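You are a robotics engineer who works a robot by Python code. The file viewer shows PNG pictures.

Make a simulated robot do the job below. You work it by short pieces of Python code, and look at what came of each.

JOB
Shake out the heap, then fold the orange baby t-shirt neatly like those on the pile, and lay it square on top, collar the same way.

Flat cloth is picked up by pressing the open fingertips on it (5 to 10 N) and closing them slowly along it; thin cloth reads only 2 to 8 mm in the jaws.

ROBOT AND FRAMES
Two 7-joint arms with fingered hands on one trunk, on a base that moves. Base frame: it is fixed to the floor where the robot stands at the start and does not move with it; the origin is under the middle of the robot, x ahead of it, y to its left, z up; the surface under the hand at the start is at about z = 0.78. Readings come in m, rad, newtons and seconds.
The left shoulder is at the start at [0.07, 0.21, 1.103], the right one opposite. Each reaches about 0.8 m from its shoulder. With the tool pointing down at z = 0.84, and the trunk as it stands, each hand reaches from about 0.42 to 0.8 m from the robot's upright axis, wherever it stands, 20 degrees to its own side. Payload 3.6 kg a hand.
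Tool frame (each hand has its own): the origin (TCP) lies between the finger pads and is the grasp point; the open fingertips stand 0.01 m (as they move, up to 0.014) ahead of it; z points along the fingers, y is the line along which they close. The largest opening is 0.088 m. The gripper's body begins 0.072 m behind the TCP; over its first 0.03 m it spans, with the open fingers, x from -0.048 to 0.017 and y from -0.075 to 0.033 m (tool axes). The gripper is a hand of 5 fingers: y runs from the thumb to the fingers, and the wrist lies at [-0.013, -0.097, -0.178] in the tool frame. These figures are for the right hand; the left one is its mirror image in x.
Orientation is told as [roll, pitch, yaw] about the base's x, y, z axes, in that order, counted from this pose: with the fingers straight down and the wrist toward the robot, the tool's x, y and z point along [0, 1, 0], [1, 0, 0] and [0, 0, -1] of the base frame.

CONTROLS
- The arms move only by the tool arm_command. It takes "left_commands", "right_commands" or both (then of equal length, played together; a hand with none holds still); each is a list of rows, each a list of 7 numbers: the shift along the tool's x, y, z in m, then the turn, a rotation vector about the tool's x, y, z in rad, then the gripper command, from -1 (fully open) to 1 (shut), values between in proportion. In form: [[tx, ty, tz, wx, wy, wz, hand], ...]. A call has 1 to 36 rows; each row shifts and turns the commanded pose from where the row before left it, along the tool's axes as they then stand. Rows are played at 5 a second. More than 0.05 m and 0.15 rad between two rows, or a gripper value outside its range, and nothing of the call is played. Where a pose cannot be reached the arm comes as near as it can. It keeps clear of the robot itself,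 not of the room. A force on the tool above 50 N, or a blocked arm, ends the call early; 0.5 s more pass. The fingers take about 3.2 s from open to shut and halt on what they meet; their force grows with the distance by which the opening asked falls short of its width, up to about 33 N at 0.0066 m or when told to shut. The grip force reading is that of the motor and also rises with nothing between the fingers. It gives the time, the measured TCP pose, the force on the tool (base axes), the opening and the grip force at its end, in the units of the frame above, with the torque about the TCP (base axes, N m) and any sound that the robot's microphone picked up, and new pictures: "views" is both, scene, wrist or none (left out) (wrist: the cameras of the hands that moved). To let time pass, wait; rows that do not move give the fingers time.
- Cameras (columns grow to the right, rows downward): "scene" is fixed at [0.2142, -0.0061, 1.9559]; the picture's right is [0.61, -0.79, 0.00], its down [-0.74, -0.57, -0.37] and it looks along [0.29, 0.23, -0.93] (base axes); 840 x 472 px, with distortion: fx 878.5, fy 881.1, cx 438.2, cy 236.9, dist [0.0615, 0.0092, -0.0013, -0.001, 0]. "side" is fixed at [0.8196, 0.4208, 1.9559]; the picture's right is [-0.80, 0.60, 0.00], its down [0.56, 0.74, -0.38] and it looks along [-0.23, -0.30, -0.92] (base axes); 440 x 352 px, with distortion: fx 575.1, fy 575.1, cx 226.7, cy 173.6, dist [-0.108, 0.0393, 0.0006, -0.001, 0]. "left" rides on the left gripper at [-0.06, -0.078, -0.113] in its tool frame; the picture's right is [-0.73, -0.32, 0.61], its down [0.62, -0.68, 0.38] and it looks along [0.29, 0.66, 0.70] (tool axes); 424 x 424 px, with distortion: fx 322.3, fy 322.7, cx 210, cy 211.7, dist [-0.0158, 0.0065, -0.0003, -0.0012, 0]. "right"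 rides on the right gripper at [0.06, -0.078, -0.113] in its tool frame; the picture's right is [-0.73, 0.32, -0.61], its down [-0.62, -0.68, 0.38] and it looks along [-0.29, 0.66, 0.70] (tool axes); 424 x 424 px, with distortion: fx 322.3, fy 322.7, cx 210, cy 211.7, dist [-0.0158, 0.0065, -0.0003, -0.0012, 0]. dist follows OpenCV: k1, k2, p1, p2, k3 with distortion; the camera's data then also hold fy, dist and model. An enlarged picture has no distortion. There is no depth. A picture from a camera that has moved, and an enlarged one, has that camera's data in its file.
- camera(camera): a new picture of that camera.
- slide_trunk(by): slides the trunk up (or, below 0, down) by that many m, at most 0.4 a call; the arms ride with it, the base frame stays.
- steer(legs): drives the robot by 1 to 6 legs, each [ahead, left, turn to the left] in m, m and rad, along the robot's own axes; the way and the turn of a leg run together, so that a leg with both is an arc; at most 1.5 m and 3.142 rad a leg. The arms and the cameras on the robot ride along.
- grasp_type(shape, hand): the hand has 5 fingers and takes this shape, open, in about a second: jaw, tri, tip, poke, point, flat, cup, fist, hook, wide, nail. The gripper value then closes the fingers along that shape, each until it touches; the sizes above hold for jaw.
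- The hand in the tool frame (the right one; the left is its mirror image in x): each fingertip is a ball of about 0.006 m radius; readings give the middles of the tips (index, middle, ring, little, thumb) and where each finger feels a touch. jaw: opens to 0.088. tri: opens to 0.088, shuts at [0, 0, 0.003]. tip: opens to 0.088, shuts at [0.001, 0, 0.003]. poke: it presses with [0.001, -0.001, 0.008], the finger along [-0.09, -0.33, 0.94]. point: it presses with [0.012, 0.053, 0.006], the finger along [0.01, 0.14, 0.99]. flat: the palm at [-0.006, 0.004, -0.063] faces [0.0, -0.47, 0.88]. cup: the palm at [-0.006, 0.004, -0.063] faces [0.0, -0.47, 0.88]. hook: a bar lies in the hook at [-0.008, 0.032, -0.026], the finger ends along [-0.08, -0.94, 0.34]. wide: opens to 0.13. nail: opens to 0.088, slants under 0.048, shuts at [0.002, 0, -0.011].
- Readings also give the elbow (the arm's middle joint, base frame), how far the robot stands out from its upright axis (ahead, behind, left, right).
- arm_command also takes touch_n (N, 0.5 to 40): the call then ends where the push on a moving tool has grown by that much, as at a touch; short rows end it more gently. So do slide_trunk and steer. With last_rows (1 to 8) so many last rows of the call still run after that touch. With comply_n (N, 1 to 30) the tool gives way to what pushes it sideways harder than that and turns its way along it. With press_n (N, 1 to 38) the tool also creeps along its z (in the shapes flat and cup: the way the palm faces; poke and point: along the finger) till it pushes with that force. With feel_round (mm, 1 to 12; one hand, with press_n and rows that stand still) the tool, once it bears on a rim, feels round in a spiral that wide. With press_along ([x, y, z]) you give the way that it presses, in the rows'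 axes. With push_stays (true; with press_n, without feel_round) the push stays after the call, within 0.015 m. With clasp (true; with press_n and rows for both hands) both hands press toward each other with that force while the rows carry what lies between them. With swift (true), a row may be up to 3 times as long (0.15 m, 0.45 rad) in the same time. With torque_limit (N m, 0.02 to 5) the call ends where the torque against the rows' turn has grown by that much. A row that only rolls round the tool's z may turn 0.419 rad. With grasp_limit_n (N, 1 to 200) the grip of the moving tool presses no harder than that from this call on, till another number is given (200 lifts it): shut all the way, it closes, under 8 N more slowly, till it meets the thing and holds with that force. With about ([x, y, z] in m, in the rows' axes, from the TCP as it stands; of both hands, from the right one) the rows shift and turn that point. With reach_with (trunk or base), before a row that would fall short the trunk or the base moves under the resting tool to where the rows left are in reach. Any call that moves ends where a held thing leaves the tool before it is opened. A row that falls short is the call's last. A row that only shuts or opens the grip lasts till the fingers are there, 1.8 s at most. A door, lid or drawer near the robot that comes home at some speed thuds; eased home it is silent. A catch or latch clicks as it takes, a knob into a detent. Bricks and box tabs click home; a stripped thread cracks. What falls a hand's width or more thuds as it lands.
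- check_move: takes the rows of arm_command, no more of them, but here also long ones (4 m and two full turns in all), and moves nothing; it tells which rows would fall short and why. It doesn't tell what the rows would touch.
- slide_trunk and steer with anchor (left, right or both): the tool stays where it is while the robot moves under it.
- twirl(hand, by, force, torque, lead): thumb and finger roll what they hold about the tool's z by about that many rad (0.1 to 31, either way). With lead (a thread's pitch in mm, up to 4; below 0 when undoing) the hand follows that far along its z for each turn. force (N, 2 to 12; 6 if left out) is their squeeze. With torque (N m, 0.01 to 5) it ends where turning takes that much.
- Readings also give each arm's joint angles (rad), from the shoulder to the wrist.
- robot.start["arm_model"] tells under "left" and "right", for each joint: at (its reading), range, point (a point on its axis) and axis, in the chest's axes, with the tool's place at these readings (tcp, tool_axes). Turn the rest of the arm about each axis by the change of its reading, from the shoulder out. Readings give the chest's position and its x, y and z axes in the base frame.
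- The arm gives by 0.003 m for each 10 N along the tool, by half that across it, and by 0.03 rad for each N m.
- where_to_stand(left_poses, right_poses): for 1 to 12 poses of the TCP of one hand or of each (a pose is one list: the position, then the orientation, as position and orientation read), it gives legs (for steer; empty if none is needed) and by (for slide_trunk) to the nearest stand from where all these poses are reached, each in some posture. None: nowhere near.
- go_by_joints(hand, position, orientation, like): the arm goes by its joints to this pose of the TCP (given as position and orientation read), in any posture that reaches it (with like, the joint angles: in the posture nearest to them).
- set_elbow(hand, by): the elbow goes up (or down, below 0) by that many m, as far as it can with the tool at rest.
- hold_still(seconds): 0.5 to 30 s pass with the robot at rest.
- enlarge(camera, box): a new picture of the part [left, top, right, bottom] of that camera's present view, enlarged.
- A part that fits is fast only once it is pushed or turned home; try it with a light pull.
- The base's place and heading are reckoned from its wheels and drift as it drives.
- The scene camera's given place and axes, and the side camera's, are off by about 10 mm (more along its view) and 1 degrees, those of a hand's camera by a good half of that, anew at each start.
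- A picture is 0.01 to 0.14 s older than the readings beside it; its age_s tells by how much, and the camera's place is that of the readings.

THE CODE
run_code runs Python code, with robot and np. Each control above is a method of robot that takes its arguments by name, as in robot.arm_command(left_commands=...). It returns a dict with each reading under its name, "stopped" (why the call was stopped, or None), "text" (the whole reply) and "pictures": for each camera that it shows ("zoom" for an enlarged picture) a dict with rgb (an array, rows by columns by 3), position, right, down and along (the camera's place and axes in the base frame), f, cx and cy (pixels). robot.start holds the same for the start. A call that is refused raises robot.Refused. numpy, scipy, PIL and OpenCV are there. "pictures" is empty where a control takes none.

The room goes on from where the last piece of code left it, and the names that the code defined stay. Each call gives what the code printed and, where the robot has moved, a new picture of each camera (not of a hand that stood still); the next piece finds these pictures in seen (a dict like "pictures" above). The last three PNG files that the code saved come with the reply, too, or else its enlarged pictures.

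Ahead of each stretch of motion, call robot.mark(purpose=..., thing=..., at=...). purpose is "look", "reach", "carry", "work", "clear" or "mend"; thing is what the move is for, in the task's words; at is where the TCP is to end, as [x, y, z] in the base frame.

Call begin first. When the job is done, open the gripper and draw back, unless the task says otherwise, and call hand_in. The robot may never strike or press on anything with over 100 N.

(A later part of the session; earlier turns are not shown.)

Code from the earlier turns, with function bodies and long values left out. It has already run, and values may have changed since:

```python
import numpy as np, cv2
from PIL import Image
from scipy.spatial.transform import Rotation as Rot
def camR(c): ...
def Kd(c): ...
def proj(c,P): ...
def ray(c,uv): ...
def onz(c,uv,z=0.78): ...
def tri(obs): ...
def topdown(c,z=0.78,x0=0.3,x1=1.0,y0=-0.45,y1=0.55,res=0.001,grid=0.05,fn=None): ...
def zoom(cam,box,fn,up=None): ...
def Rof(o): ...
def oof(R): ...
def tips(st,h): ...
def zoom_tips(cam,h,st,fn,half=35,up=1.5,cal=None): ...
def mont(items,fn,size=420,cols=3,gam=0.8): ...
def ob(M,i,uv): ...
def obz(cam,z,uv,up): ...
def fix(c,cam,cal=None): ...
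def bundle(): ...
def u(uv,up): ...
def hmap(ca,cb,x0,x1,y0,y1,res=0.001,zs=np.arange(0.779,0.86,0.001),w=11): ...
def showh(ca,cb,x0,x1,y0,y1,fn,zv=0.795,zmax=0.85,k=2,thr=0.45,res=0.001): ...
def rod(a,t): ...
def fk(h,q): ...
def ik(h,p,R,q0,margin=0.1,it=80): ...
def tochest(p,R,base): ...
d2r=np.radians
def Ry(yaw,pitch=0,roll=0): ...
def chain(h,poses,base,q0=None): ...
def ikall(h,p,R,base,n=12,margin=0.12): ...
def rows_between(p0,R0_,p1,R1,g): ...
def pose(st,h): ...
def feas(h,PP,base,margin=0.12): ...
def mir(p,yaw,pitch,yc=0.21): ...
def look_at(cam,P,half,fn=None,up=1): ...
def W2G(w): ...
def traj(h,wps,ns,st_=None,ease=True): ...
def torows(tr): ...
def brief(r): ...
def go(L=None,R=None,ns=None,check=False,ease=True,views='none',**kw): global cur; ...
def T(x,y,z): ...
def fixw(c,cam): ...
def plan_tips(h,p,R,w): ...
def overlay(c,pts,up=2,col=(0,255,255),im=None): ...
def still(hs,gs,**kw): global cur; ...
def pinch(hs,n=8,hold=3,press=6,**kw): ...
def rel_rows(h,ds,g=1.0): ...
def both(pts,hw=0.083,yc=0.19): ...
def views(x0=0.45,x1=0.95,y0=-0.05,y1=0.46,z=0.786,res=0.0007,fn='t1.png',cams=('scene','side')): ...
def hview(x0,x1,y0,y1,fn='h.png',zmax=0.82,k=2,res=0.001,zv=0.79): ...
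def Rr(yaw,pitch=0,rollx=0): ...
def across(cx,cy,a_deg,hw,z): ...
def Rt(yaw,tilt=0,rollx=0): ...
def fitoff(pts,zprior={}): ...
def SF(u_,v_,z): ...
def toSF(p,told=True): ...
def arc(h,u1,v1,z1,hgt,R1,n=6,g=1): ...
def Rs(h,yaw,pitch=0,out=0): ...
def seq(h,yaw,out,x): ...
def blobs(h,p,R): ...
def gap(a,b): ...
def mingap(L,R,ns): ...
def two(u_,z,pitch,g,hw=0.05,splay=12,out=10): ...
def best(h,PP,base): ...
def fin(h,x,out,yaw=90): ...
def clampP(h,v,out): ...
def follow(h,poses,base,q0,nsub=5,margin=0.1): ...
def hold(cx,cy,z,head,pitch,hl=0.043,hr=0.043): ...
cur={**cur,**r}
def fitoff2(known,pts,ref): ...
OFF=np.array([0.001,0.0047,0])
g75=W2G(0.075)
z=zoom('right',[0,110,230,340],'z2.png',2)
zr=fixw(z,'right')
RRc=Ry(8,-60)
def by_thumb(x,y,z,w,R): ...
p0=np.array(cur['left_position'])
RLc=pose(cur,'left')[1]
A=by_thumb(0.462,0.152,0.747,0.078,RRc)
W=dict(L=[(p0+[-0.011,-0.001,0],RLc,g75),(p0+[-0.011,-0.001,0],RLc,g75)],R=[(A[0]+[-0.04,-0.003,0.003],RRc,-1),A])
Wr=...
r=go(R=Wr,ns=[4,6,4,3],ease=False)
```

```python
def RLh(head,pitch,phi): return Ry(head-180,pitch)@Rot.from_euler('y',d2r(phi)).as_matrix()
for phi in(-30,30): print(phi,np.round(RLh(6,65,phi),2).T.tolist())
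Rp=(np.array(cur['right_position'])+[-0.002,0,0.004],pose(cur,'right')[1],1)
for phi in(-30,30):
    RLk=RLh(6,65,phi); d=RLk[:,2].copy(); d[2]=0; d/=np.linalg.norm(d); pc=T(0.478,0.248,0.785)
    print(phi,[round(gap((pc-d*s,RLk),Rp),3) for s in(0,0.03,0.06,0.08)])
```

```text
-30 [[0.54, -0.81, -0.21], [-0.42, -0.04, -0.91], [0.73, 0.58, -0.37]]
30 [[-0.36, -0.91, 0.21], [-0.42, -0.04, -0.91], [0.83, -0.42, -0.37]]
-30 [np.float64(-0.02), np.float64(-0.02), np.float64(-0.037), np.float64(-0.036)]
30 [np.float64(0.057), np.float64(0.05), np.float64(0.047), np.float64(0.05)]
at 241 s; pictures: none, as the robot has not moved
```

```python
RLk=RLh(6,65,30); Ra=pose(cur,'left')[1]; dR=Rot.from_matrix(RLk@Ra.T).as_rotvec(); print(np.degrees(np.linalg.norm(dR)))
mid=lambda s:Rot.from_rotvec(dR*s).as_matrix()@Ra
p0=np.array(cur['left_position']); g8=W2G(0.08)
W=dict(L=[(p0+[0,0.002,0.012],Ra,g8),(T(0.522,0.24,0.875),mid(0.08),g8),(T(0.43,0.30,0.87),mid(0.6),-1),(T(0.393,0.296,0.79),RLk,-1)],R=[Rp]*4)
ns=[3,4,8,7]; print(mingap(W['L'],W['R'],ns)); go(**W,ns=ns,check=True)
```

```text
123.02263726553056
0.041
left max step [0.022 0.165]
right max step [0.002 0.   ]
every row is in reach
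left fingertips at the last pose, as now bent (base frame): [[0.385, 0.301, 0.756], [0.379, 0.289, 0.759], [0.374, 0.278, 0.768], [0.361, 0.271, 0.773], [0.412, 0.3, 0.822]]
right fingertips at the last pose, as now bent (base frame): [[0.485, 0.166, 0.793], [0.486, 0.15, 0.792], [0.48, 0.136, 0.787], [0.473, 0.122, 0.793], [0.475, 0.16, 0.782]]
at 242 s; pictures: scene, side
```

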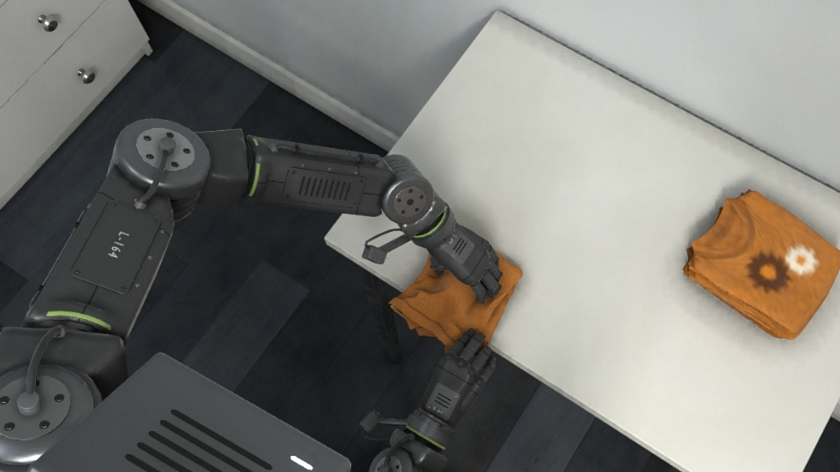

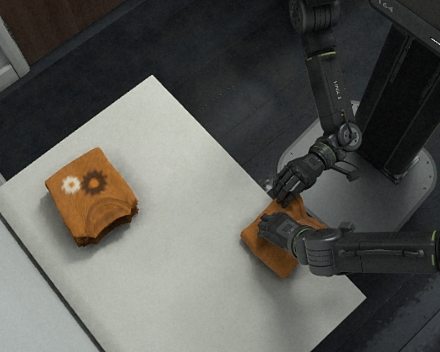

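```python
W['L'][1]=(T(0.522,0.24,0.88),mid(0.08),g8); W['L'][2]=(T(0.425,0.30,0.878),mid(0.6),-1)
robot.mark(purpose='reach',thing='folded orange baby t-shirt, left corner of the open end',at=list(W['L'][-1][0]))
r=go(**W,ns=[3,4,10,8])
cs=views(x0=0.38,x1=0.66,y0=0.08,y1=0.36,res=0.0004,z=0.79)
```

```text
t 247.6 stopped None
left [0.3939, 0.3012, 0.79] [29.9, 64.9, -174.1] F [0.5, 0.3, -1.4] w 0.0855 gf 0.1 q [1.08, 0.97, -2.2, 2.09, -0.02, -0.57, -1.59] el [0.221, 0.5809, 1.136]
right [0.4764, 0.1602, 0.7889] [0.4, -60.5, 7.7] F [-0.9, -0.6, 4.8] w 0.0 gf 33.1 q [-0.01, 0.16, -1.06, 1.31, -1.84, -1.18, 2.09] el [0.185, -0.12, 0.9351]
  | left joints allow a turn about the tool's z of: [2.094, -5.411]
  | right joints allow a turn about the tool's z of: [0.873, -1.222]
at 248 s; pictures: scene, left, side, t1.png
```

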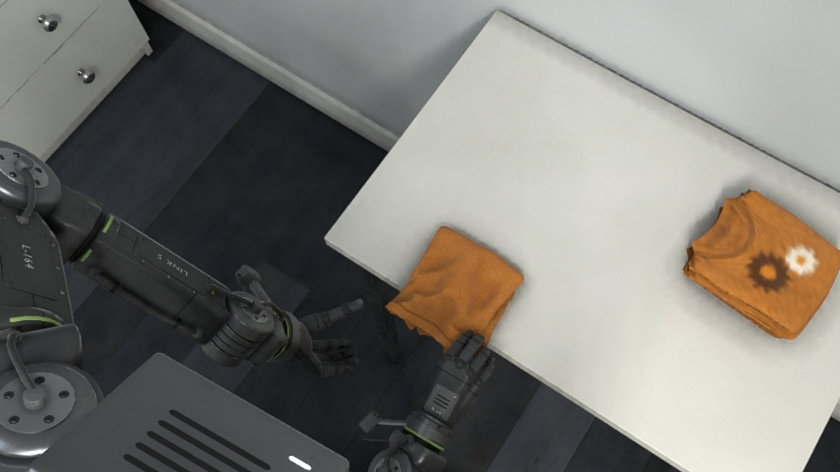

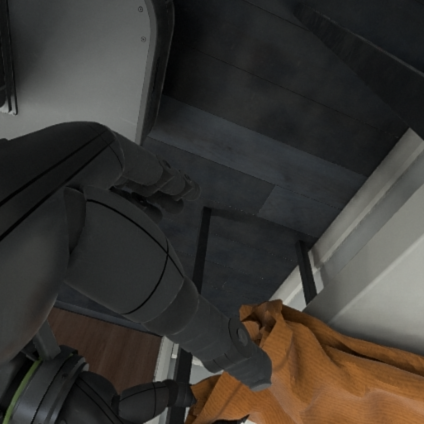

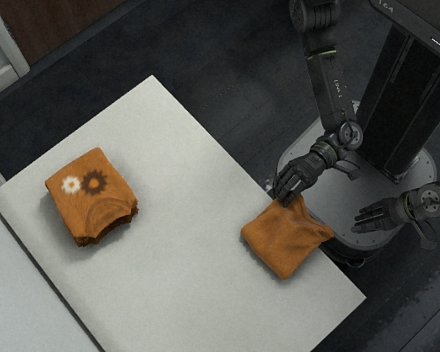

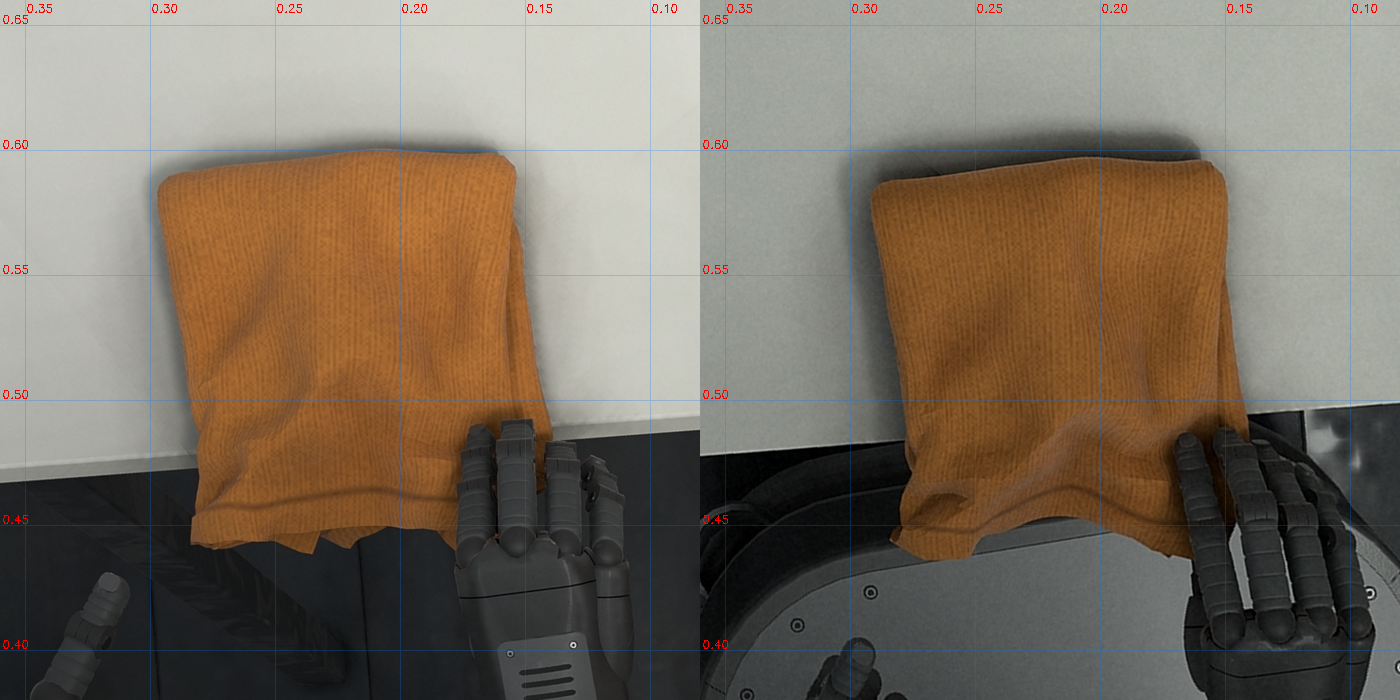

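```python
cs=views(0.36,0.66,0.08,0.38,z=0.80,res=0.0005)
pl=robot.camera(camera='left')['pictures']['left']; pr=robot.camera(camera='right')['pictures']['right']
a=Image.fromarray(pl['rgb']).resize((848,848),Image.LANCZOS); b=Image.fromarray(pr['rgb']).resize((848,848),Image.LANCZOS)
Image.fromarray(np.hstack([np.array(a),np.array(b)])).save('hands.png')
sc=robot.camera(camera='scene')['pictures']['scene']; Image.fromarray(sc['rgb']).resize((1260,708),Image.LANCZOS).save('sc.png')
print(np.round(tips(cur,'left')-OFF,4)); print(np.round(tips(cur,'right')-OFF,4))
print(cur['left_position'],cur['left_orientation'],cur['right_position'],cur['right_orientation'])
```

```text
[[0.3773 0.2972 0.7443]
 [0.3727 0.2842 0.7451]
 [0.3633 0.2737 0.7486]
 [0.3482 0.2678 0.7622]
 [0.4147 0.298  0.8347]]
[[0.4832 0.1625 0.7939]
 [0.4847 0.1467 0.7933]
 [0.478  0.133  0.788 ]
 [0.4715 0.1191 0.7935]
 [0.4745 0.1561 0.783 ]]
[0.3939, 0.3012, 0.79] [0.522, 1.133, -3.039] [0.4764, 0.1602, 0.7889] [0.007, -1.056, 0.134]
at 248 s; pictures: t1.png, hands.png, sc.png
```

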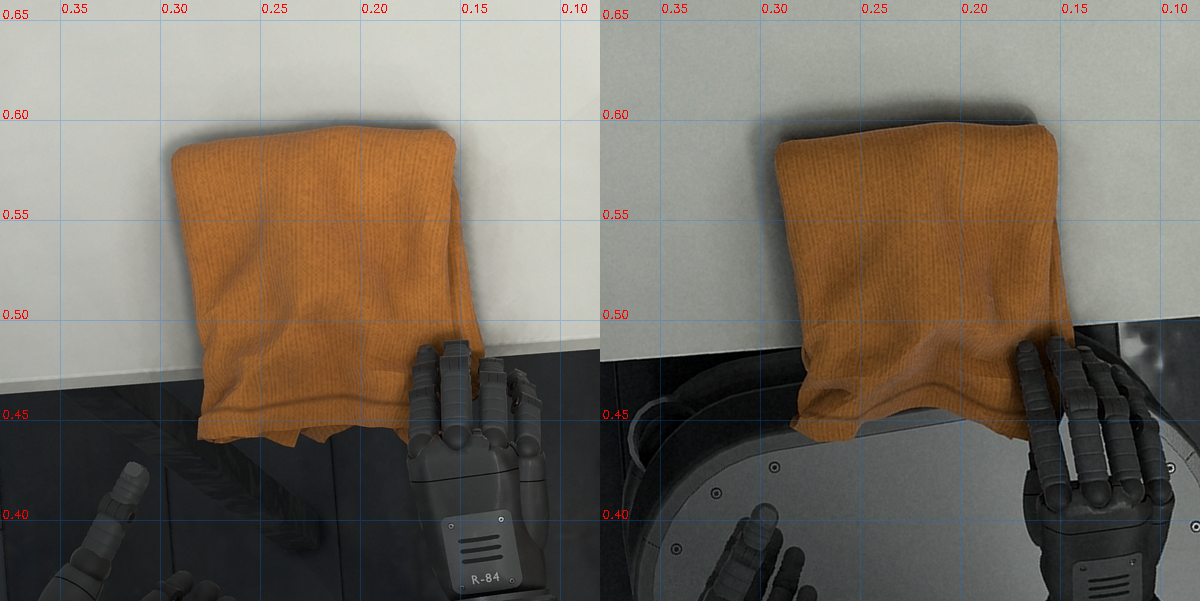

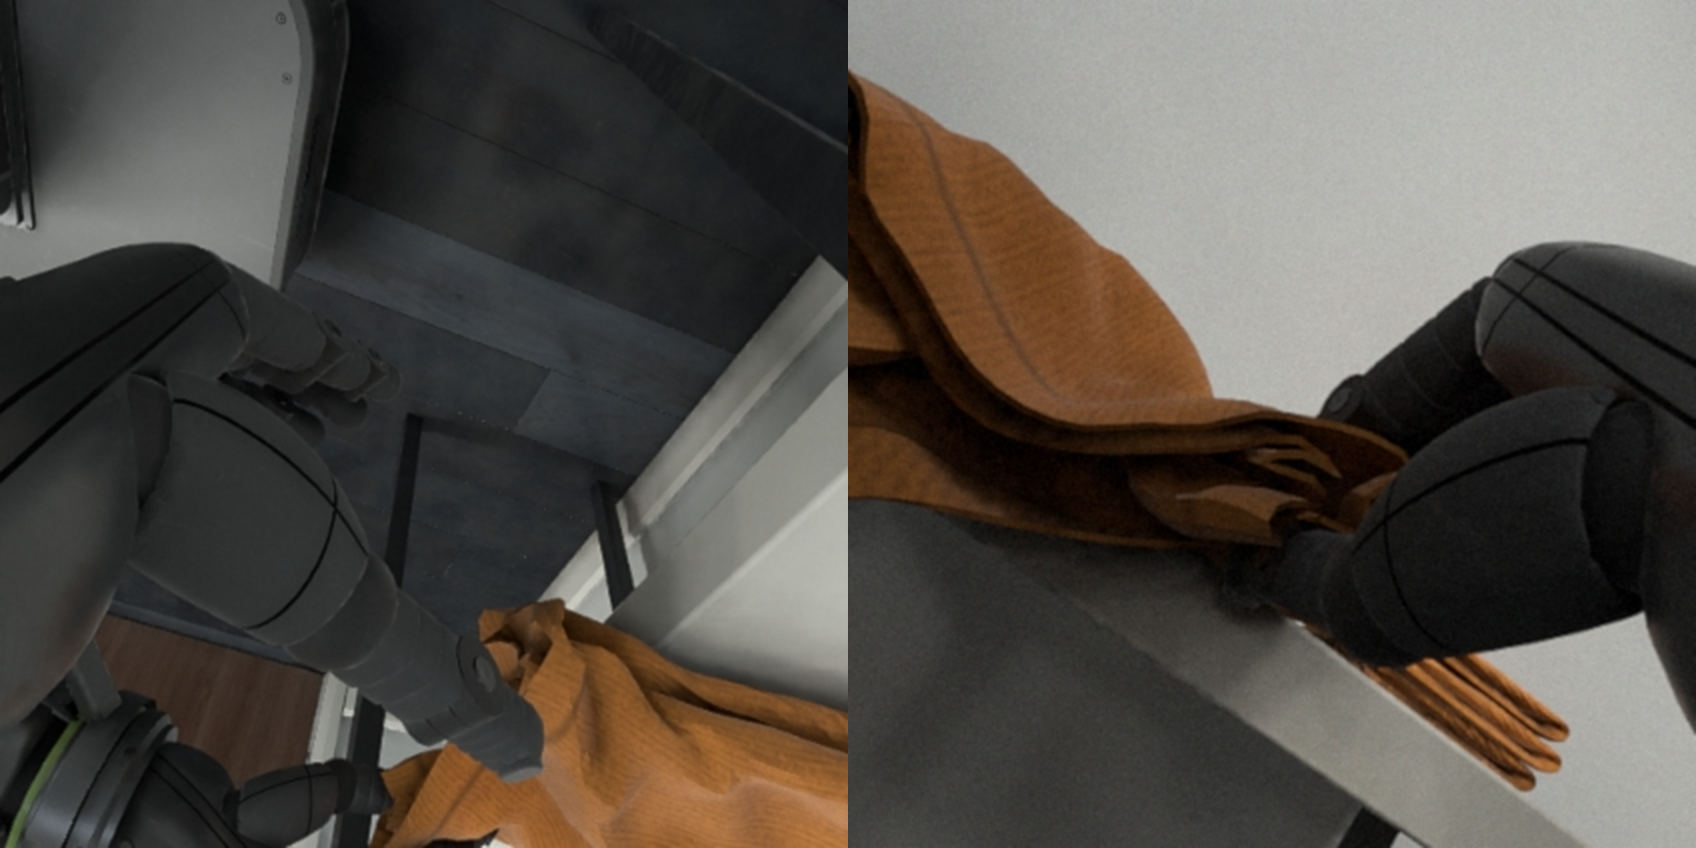

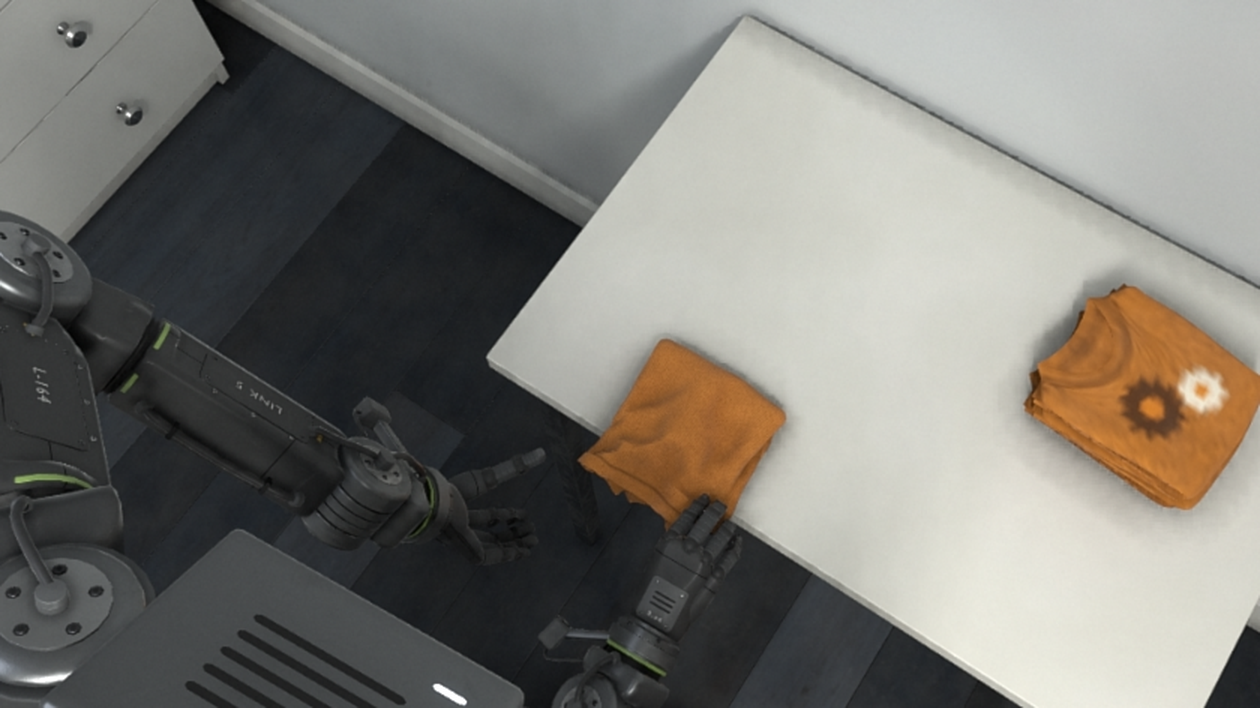

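```python
z=robot.enlarge(camera='left',box=[180,260,350,424])['pictures']['zoom']; c=fixw(z,'left')
im=z['rgb'].copy()
im=np.clip(im.astype(float)*1.3,0,255).astype(np.uint8)
for y in (0.29,0.27,0.25,0.23):
    for x,zz,col in((0.474,0.782,(0,255,0)),(0.45,0.77,(0,200,255))):
        uv=proj(c,[[x,y,zz]])[0]; cv2.circle(im,(int(uv[0]),int(uv[1])),3,col,-1); cv2.putText(im,'%.2f'%y,(int(uv[0])+3,int(uv[1])),0,0.4,col,1)
Image.fromarray(im).resize((int(im.shape[1]*1.5),int(im.shape[0]*1.5)),Image.LANCZOS).save('a.png')
print(im.shape)
print(np.round(RLk,3))
```

```text
(424, 424, 3)
[[-0.36  -0.42   0.833]
 [-0.909 -0.044 -0.415]
 [ 0.211 -0.906 -0.366]]
at 248 s; pictures: a.png
```

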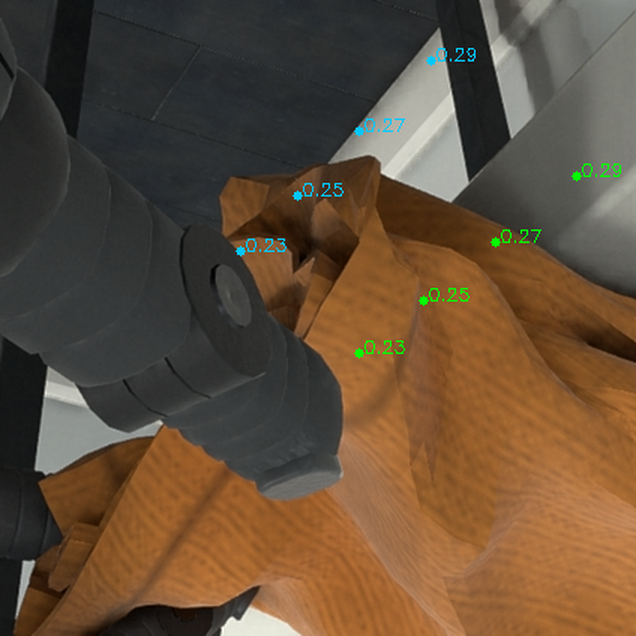

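```python
PR=pose(cur,'right'); print(PR[0])
pL=T(0.472,0.253,0.788)
print(gap((pL,RLk),(PR[0],PR[1])))
go(L=[(pL,RLk,-1)],ns=[7],check=True)
robot.mark(purpose='reach',thing='orange baby t-shirt',at=[float(v) for v in pL])
r=go(L=[(pL,RLk,-1)],ns=[7])
print(np.round(tips(cur,'left')-OFF,4))
```

```text
[0.4764 0.1602 0.7889]
0.06166779175987981
left max step [0.017 0.   ]
every row is in reach
left fingertips at the last pose, as now bent (base frame): [[0.458, 0.258, 0.743], [0.452, 0.245, 0.743], [0.444, 0.234, 0.747], [0.429, 0.228, 0.761], [0.495, 0.258, 0.833]]
t 249.6 stopped None
left [0.4739, 0.2561, 0.7881] [29.9, 64.9, -174.2] F [0.3, 0.9, -1.1] w 0.0855 gf 0.1 q [1.19, 0.71, -2.18, 1.9, 0.22, -0.55, -1.6] el [0.291, 0.534, 1.134]
right [0.4763, 0.1601, 0.7889] [0.5, -60.5, 7.6] F [-1.1, -0.3, 4.8] w 0.0 gf 33.0 q [-0.02, 0.16, -1.06, 1.31, -1.84, -1.18, 2.09] el [0.184, -0.12, 0.935]
  | left joints allow a turn about the tool's z of: [1.047, -5.411]
[[0.4573 0.2522 0.7424]
 [0.4527 0.2391 0.7432]
 [0.4433 0.2286 0.7467]
 [0.4282 0.2227 0.7603]
 [0.4947 0.2529 0.8328]]
at 250 s; pictures: scene, left, side
```

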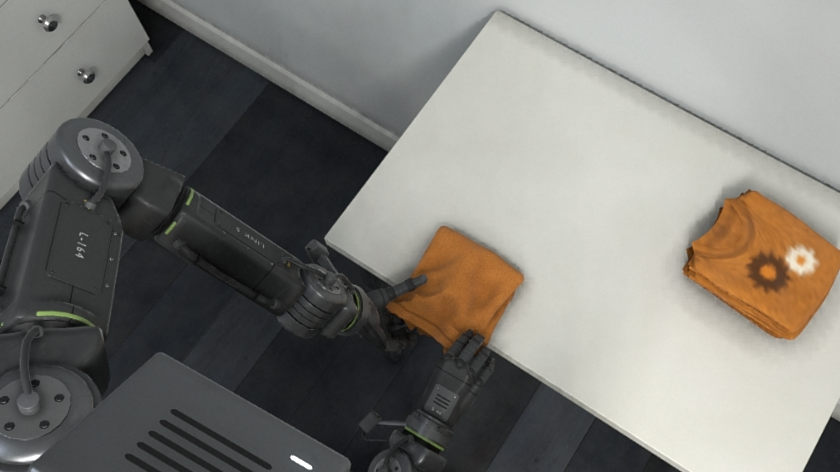

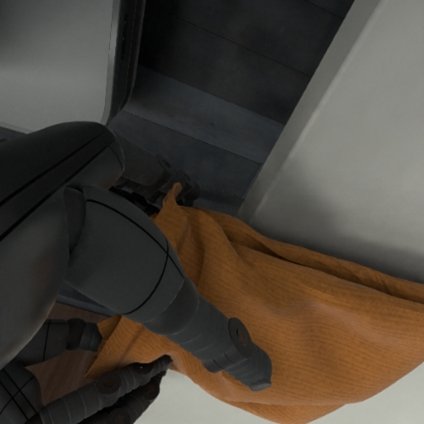

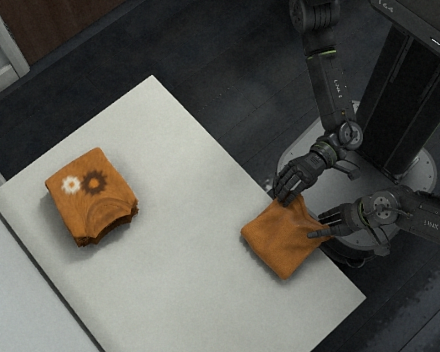

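```python
p,R=pose(cur,'left')[:2]
cl=np.array([[-0.005,0.006,0.003],[0.009,0.006,0.003],[0.023,0.006,0],[-0.0,-0.007,0.003]])
W=p-OFF+cl@R.T; print(np.round(W,4)); print('edge',0.4711+(0.4211-W[:,1])*0.0755)
z=robot.enlarge(camera='left',box=[100,130,320,400])['pictures']['zoom']; c=fixw(z,'left')
im=np.clip(z['rgb'].astype(float)*1.5,0,255).astype(np.uint8)
for w in W:
    uv=proj(c,[w])[0]; cv2.circle(im,(int(uv[0]),int(uv[1])),3,(0,255,0),-1)
Image.fromarray(im).resize((int(im.shape[1]*2),int(im.shape[0]*2)),Image.LANCZOS).save('a.png')
cs=views(0.38,0.62,0.10,0.34,z=0.79,res=0.0004)
```

```text
[[0.4747 0.2544 0.7805]
 [0.4696 0.2417 0.7835]
 [0.4621 0.2303 0.7875]
 [0.4783 0.2505 0.7933]]
edge [0.48368332 0.48464324 0.48550884 0.48398395]
at 250 s; pictures: a.png, t1.png
```

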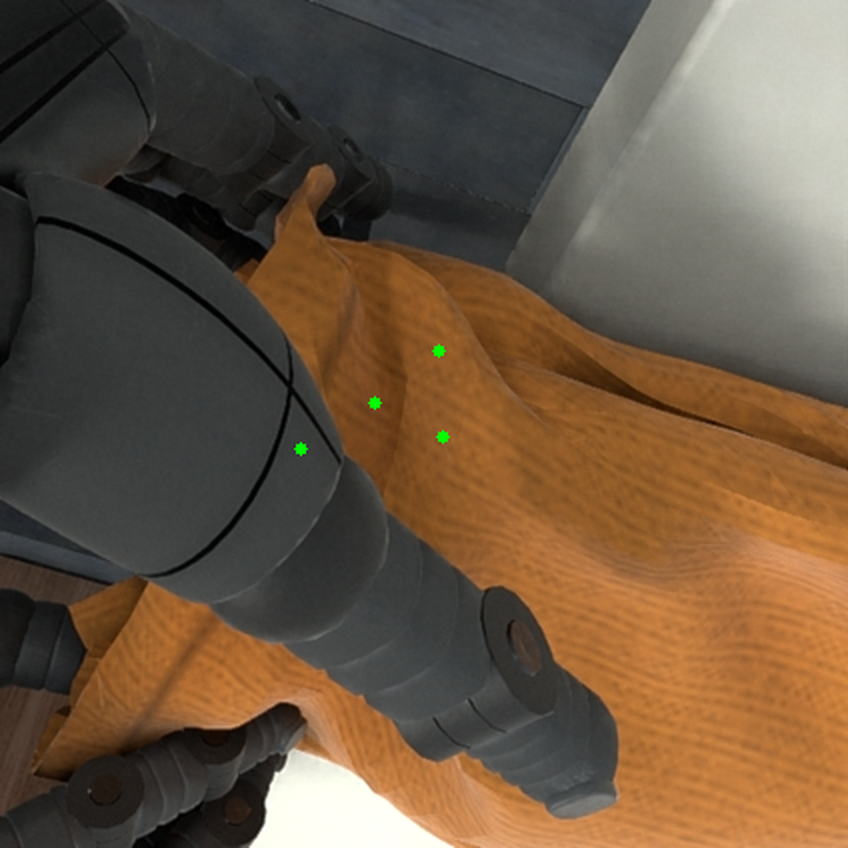

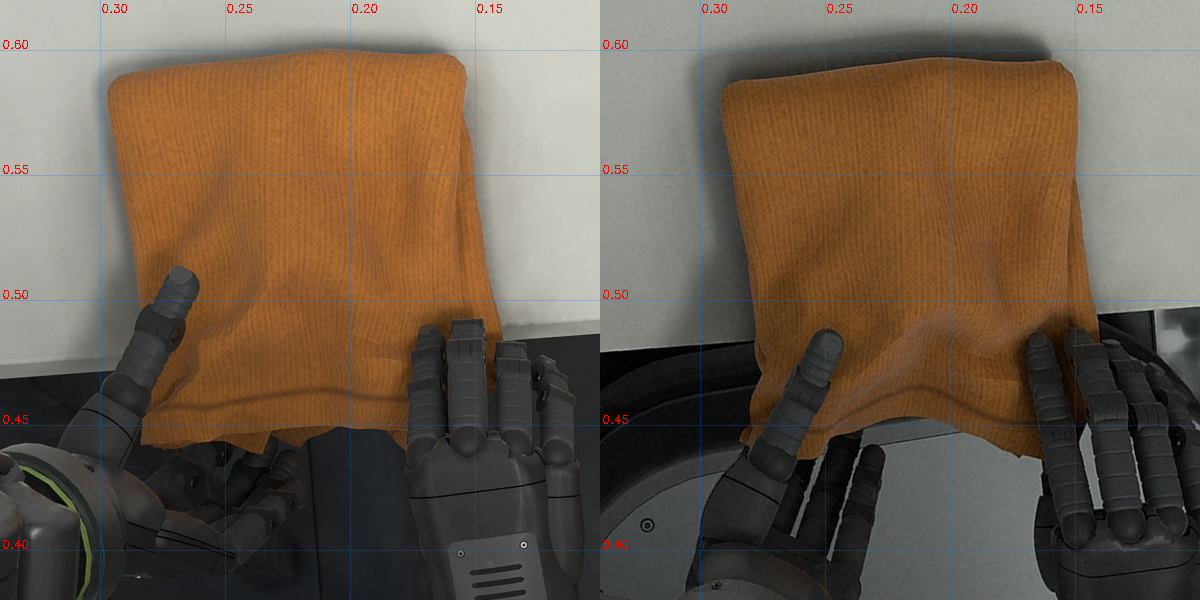

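```python
p,R=pose(cur,'left')[:2]
p2=p+np.array([-0.001,0,0.003])
robot.mark(purpose='reach',thing='orange baby t-shirt',at=[float(v) for v in p2])
r=go(L=[(p2,R,1),(p2,R,1)],ns=[14,4],ease=False)
print(np.round(tips(cur,'left')-OFF,4)); print(cur.get('left_touch'))
pl=robot.camera(camera='left')['pictures']['left']; pr=robot.camera(camera='right')['pictures']['right']
a=Image.fromarray(pl['rgb']).resize((848,848),Image.LANCZOS); b=Image.fromarray(pr['rgb']).resize((848,848),Image.LANCZOS)
Image.fromarray(np.clip(np.hstack([np.array(a),np.array(b)])*1.3,0,255).astype(np.uint8)).save('hands.png')
cs=views(0.38,0.62,0.10,0.34,z=0.79,res=0.0004)
```

```text
t 255.0 stopped None
left [0.4728, 0.2559, 0.7923] [29.7, 64.9, -174.4] F [-1.6, 0.5, 1.5] w 0.0162 gf 33.3 q [1.2, 0.71, -2.18, 1.92, 0.23, -0.56, -1.6] el [0.291, 0.535, 1.136]
right [0.4762, 0.16, 0.789] [0.5, -60.5, 7.6] F [-1.1, -0.2, 5.2] w 0.0 gf 33.0 q [-0.01, 0.16, -1.06, 1.31, -1.84, -1.18, 2.09] el [0.185, -0.12, 0.935]
  | left joints allow a turn about the tool's z of: [1.047, -5.411]
[[0.467  0.253  0.7716]
 [0.4646 0.2409 0.777 ]
 [0.4583 0.2292 0.7826]
 [0.4431 0.2222 0.7894]
 [0.4673 0.2544 0.7886]]
[None, None, [0.0259, -0.0003, 0.0067], None, None]
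at 256 s; pictures: scene, left, side, hands.png, t1.png
```

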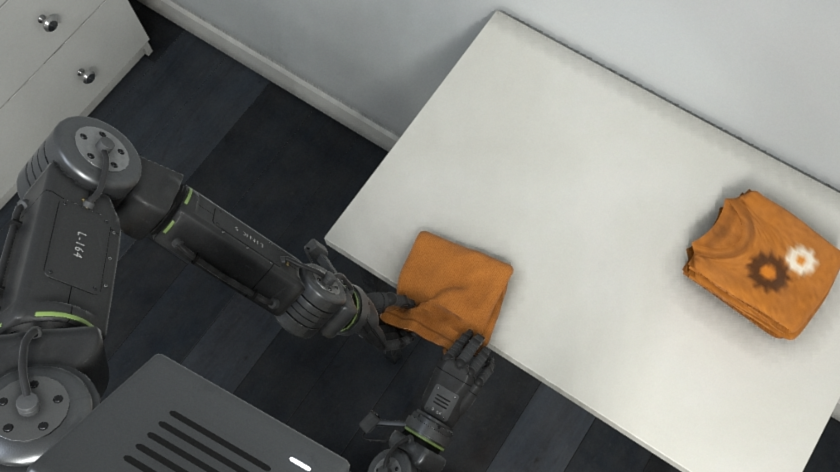

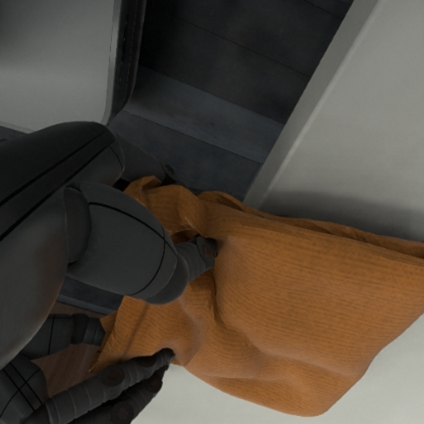

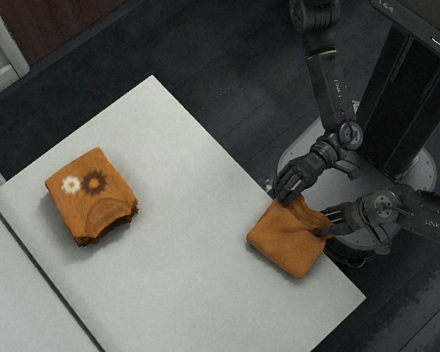

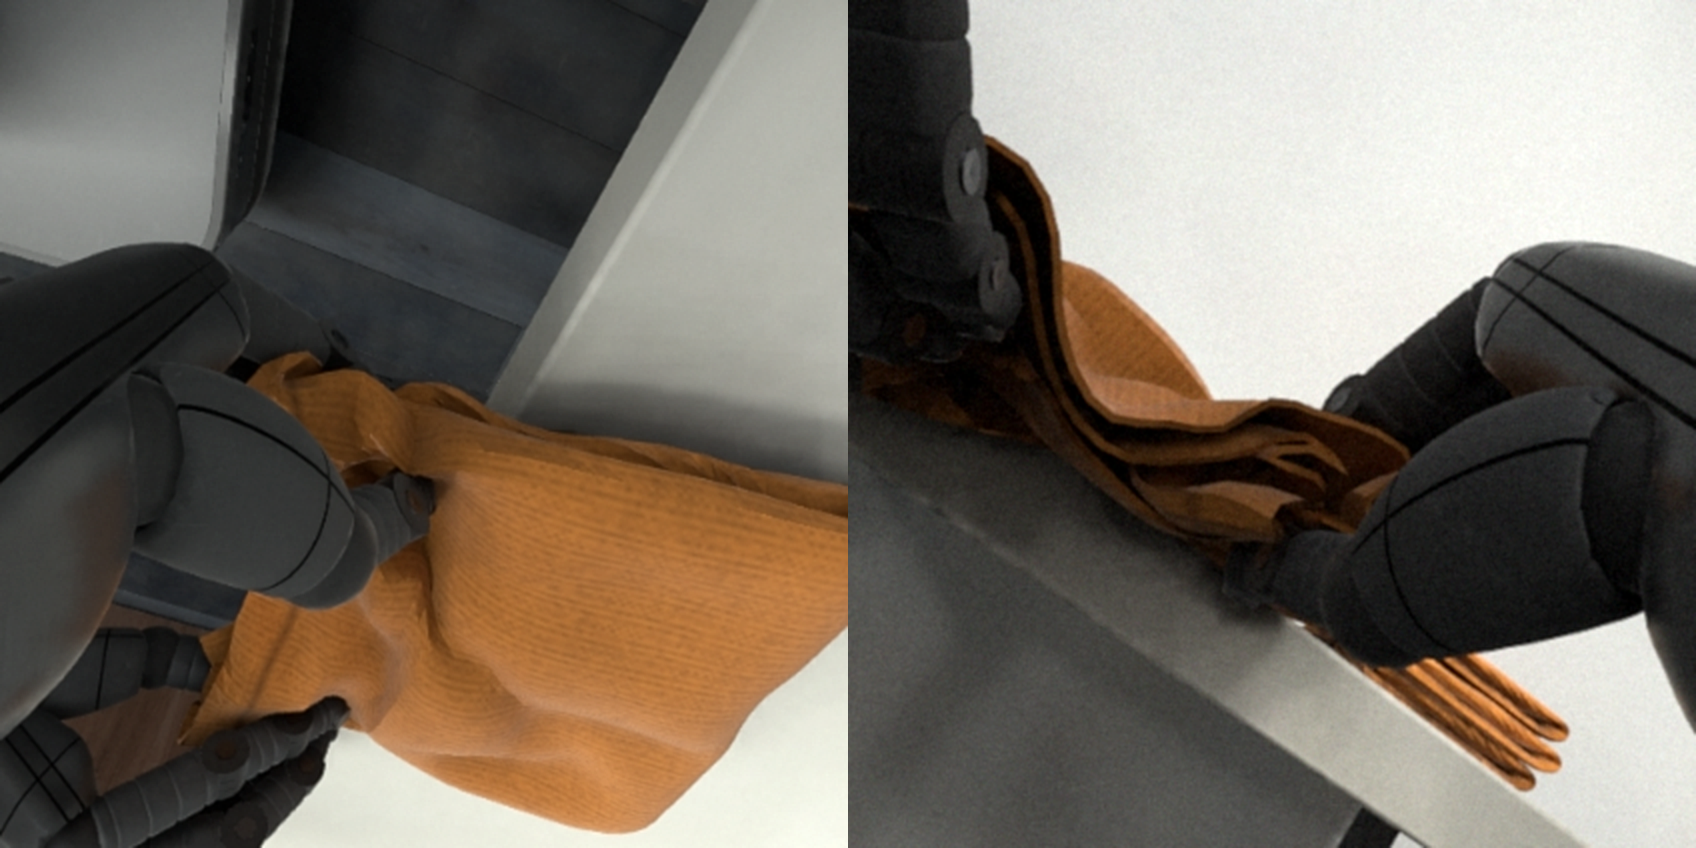

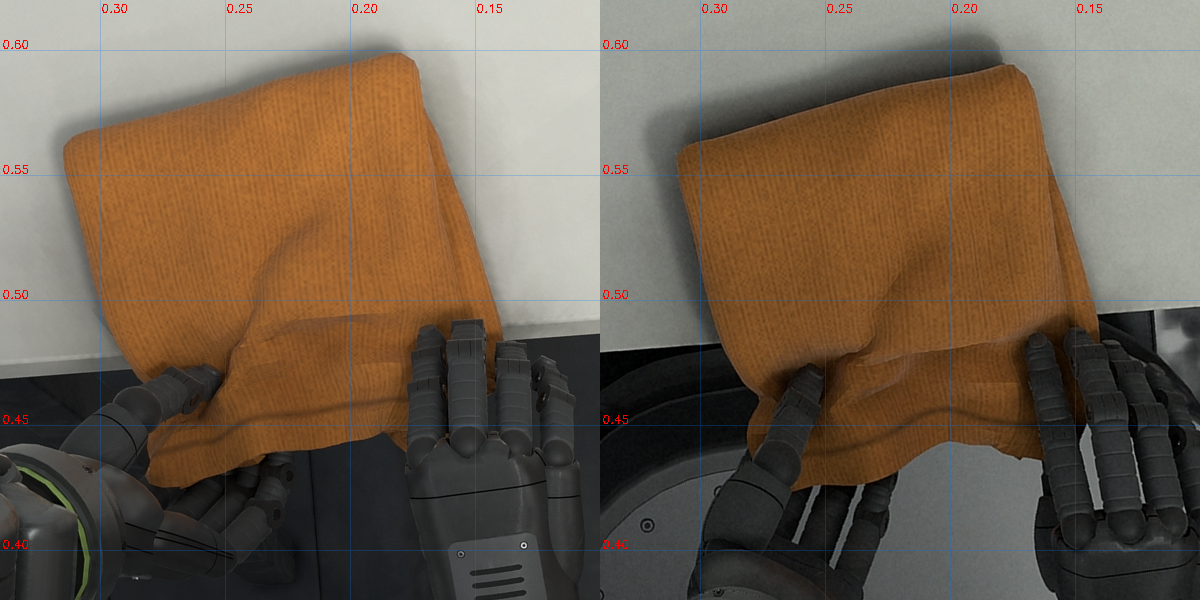

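```python
print(cur['stands out'],cur['robot x, y, heading'],cur['chest position'],cur['trunk travel left (down, up)'])
gLt=np.array([-0.003,0.013,0.0]); gRt=np.array([0,0,0.003])
def RRh(head,pitch,phi): return Ry(head,-pitch)@Rot.from_euler('y',d2r(phi)).as_matrix()
def hold2(cx,cy,z,head,tilt,pL,pR,phL=30,phR=0,hl=0.039,hr=0.060,du=0.006,dh=0,off=True):
    a=d2r(head); t=d2r(tilt); v=np.array([-np.sin(a),np.cos(a),0]); ud=np.array([np.cos(a)*np.cos(t),np.sin(a)*np.cos(t),-np.sin(t)])
    C=np.array([cx,cy,z])+(OFF if off else 0)
    RL_=RLh(head+dh,pL,phL); RR_=RRh(head+dh,pR,phR)
    return (C+hl*v+du*ud-RL_@gLt,RL_),(C-hr*v-du*ud-RR_@gRt,RR_)
l,r_=hold2(0.583-0.116*0.970,0.243-0.116*0.242,0.785,14,0,65,60.5,dh=-7)
print(np.round(l[0],4),np.round(r_[0],4),pose(cur,'left')[0],pose(cur,'right')[0])
import time
t0=time.time()
for base in [(0.26,-0.05,0.2,1.28),(0.26,-0.05,0,1.28),(0.26,0.05,0,1.28),(0.25,0.1,0,1.28),(0.26,0.05,0.3,1.28),(0.26,0.05,-0.3,1.28),(0.24,0.12,0.3,1.28),(0.28,0.0,0.5,1.28)]:
    PP=[hold2(0.803,-0.04,0.865,90,150,-p,-p) for p in(0,15,30,45)]
    print(base,'L',feas('left',[p[0] for p in PP],base),'R',feas('right',[p[1] for p in PP],base),round(time.time()-t0,1))
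```

```text
[0.43, 0.27, 0.47, 0.31] [0.0645, 0.099, 0.166] [0.0677, 0.0995, 1.2417] [-0.778, 0.162]
[0.4723 0.2568 0.7974] [0.4776 0.1596 0.7865] [0.4728 0.2559 0.7923] [0.4762 0.16   0.789 ]
(0.26, -0.05, 0.2, 1.28) L [0, 0, 0, 0] R [0, 0, 0, 13] 0.1
(0.26, -0.05, 0, 1.28) L [0, 0, 0, 0] R [9, 14, 27, 49] 0.3
(0.26, 0.05, 0, 1.28) L [0, 0, 0, 0] R [0, 0, 2, 16] 0.4
(0.25, 0.1, 0, 1.28) L [0, 0, 0, 0] R [4, 0, 2, 12] 0.5
(0.26, 0.05, 0.3, 1.28) L [0, 0, 0, 0] R [0, 0, 0, 0] 0.5
(0.26, 0.05, -0.3, 1.28) L [0, 0, 0, 0] R [49, 48, 58, 77] 0.7
(0.24, 0.12, 0.3, 1.28) L [19, 5, 6, 22] R [0, 0, 0, 0] 0.9
(0.28, 0.0, 0.5, 1.28) L [0, 0, 0, 0] R [0, 0, 0, 0] 0.9
at 256 s; pictures: none, as the robot has not moved
```

```python
def lay(pend=48,phL=30,phR=0):
    return [hold2(0.803,-0.168,1.00,90,90,0,0,phL,phR),hold2(0.803,-0.15,0.965,90,100,-8,-8,phL,phR),hold2(0.803,-0.09,0.925,90,135,-30,-30,phL,phR),hold2(0.803,-0.05,0.86,90,175,-pend,-pend,phL,phR),hold2(0.803,0.02,0.87,90,175,-pend,-pend,phL,phR),hold2(0.79,0.06,0.95,90,175,-pend+15,-pend+15,phL,phR)]
for ph in[(30,0),(30,-10),(20,0),(40,0),(40,10)]:
    print(ph,[round(gap(*p),3) for p in lay(48,*ph)])
res=[]
t0=time.time()
PP=lay()
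for bx in(0.24,0.27,0.30):
  for by in(-0.1,-0.05,0,0.05,0.1):
    for bh in(0.2,0.35,0.5,0.65):
      for cz in(1.2,1.28):
        b=(bx,by,bh,cz)
        eR=feas('right',[p[1] for p in PP],b,0.25)
        if max(eR)>6: continue
        eL=feas('left',[p[0] for p in PP],b,0.25)
        res.append((max(eL)+max(eR),b,eL,eR))
res.sort(key=lambda r:r[0])
for r in res[:40]: print(r)
print(time.time()-t0)
```

```text
(30, 0) [np.float64(0.062), np.float64(0.062), np.float64(0.061), np.float64(0.06), np.float64(0.06), np.float64(0.06)]
(30, -10) [np.float64(0.056), np.float64(0.056), np.float64(0.056), np.float64(0.053), np.float64(0.053), np.float64(0.05)]
(20, 0) [np.float64(0.055), np.float64(0.055), np.float64(0.056), np.float64(0.056), np.float64(0.056), np.float64(0.055)]
(40, 0) [np.float64(0.068), np.float64(0.067), np.float64(0.067), np.float64(0.066), np.float64(0.066), np.float64(0.065)]
(40, 10) [np.float64(0.072), np.float64(0.072), np.float64(0.071), np.float64(0.071), np.float64(0.071), np.float64(0.07)]
(1, (0.3, -0.1, 0.5, 1.28), [0, 0, 0, 0, 0, 0], [0, 0, 0, 0, 1, 0])
(2, (0.3, -0.05, 0.35, 1.28), [0, 0, 0, 0, 0, 0], [0, 0, 0, 0, 2, 0])
(4, (0.3, 0, 0.2, 1.28), [0, 0, 0, 0, 0, 0], [0, 0, 0, 0, 4, 0])
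(18, (0.3, 0.05, 0.2, 1.2), [18, 0, 0, 0, 0, 0], [0, 0, 0, 0, 0, 0])
(18, (0.3, 0.05, 0.2, 1.28), [18, 0, 0, 0, 0, 0], [0, 0, 0, 0, 0, 0])
(22, (0.3, 0, 0.35, 1.2), [22, 0, 0, 0, 0, 0], [0, 0, 0, 0, 0, 0])
(22, (0.3, 0, 0.35, 1.28), [22, 0, 0, 0, 0, 0], [0, 0, 0, 0, 0, 0])
(28, (0.3, -0.05, 0.5, 1.28), [28, 1, 0, 0, 0, 0], [0, 0, 0, 0, 0, 0])
(29, (0.27, 0.05, 0.2, 1.28), [26, 0, 0, 0, 0, 0], [0, 0, 0, 0, 3, 0])
(29, (0.3, -0.05, 0.5, 1.2), [28, 0, 0, 0, 0, 0], [0, 0, 0, 0, 1, 0])
(39, (0.27, 0, 0.35, 1.28), [39, 7, 0, 0, 0, 0], [0, 0, 0, 0, 0, 0])
(47, (0.3, -0.1, 0.65, 1.28), [47, 12, 0, 16, 12, 0], [0, 0, 0, 0, 0, 0])
(51, (0.3, -0.1, 0.65, 1.2), [49, 9, 0, 0, 0, 0], [0, 0, 0, 0, 2, 0])
(54, (0.27, -0.05, 0.5, 1.28), [54, 17, 0, 13, 2, 0], [0, 0, 0, 0, 0, 0])
(66, (0.27, -0.1, 0.65, 1.28), [66, 33, 1, 37, 30, 0], [0, 0, 0, 0, 0, 0])
(76, (0.3, 0.05, 0.35, 1.28), [76, 38, 0, 0, 0, 0], [0, 0, 0, 0, 0, 0])
(76, (0.3, 0.1, 0.2, 1.28), [76, 31, 0, 0, 0, 0], [0, 0, 0, 0, 0, 0])
(77, (0.3, 0.05, 0.35, 1.2), [77, 36, 0, 0, 0, 0], [0, 0, 0, 0, 0, 0])
(78, (0.3, 0.1, 0.2, 1.2), [78, 28, 0, 0, 0, 0], [0, 0, 0, 0, 0, 0])
(80, (0.3, 0, 0.5, 1.28), [80, 49, 0, 4, 0, 0], [0, 0, 0, 0, 0, 0])
(81, (0.27, 0.1, 0.2, 1.28), [81, 49, 0, 0, 0, 0], [0, 0, 0, 0, 0, 0])
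(83, (0.3, -0.05, 0.65, 1.2), [83, 59, 0, 0, 0, 0], [0, 0, 0, 0, 0, 0])
(84, (0.3, -0.05, 0.65, 1.28), [84, 58, 0, 24, 9, 0], [0, 0, 0, 0, 0, 0])
(84, (0.3, 0, 0.5, 1.2), [84, 50, 0, 0, 0, 0], [0, 0, 0, 0, 0, 0])
(87, (0.27, 0.05, 0.35, 1.28), [87, 56, 0, 9, 0, 0], [0, 0, 0, 0, 0, 0])
(89, (0.27, 0.05, 0.35, 1.2), [89, 54, 0, 0, 0, 0], [0, 0, 0, 0, 0, 0])
(93, (0.27, 0, 0.5, 1.28), [93, 66, 2, 25, 4, 0], [0, 0, 0, 0, 0, 0])
(94, (0.24, 0.1, 0.2, 1.28), [89, 60, 0, 15, 0, 0], [5, 0, 0, 0, 5, 0])
(97, (0.27, -0.05, 0.65, 1.28), [97, 75, 21, 45, 30, 0], [0, 0, 0, 0, 0, 0])
(99, (0.27, 0, 0.5, 1.2), [99, 65, 0, 0, 0, 0], [0, 0, 0, 0, 0, 0])
(102, (0.27, -0.05, 0.65, 1.2), [101, 78, 4, 12, 0, 0], [0, 0, 0, 0, 1, 0])
(104, (0.24, 0.05, 0.35, 1.28), [104, 70, 7, 28, 4, 0], [0, 0, 0, 0, 0, 0])
(113, (0.24, 0, 0.5, 1.28), [113, 83, 24, 46, 25, 0], [0, 0, 0, 0, 0, 0])
(114, (0.3, 0.05, 0.5, 1.28), [114, 84, 13, 23, 0, 0], [0, 0, 0, 0, 0, 0])
(116, (0.24, -0.05, 0.65, 1.28), [116, 94, 44, 68, 52, 0], [0, 0, 0, 0, 0, 0])
(116, (0.3, 0.1, 0.35, 1.28), [116, 79, 6, 13, 0, 0], [0, 0, 0, 0, 0, 0])
(120, (0.3, 0.05, 0.5, 1.2), [120, 91, 1, 0, 0, 0], [0, 0, 0, 0, 0, 0])
(126, (0.27, 0.05, 0.5, 1.28), [126, 108, 33, 44, 14, 0], [0, 0, 0, 0, 0, 0])
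(126, (0.3, 0, 0.65, 1.2), [126, 95, 13, 7, 0, 0], [0, 0, 0, 0, 0, 0])
(126, (0.3, 0.1, 0.35, 1.2), [126, 80, 0, 0, 0, 0], [0, 0, 0, 0, 0, 0])
23.008246898651123
at 256 s; pictures: none, as the robot has not moved
```

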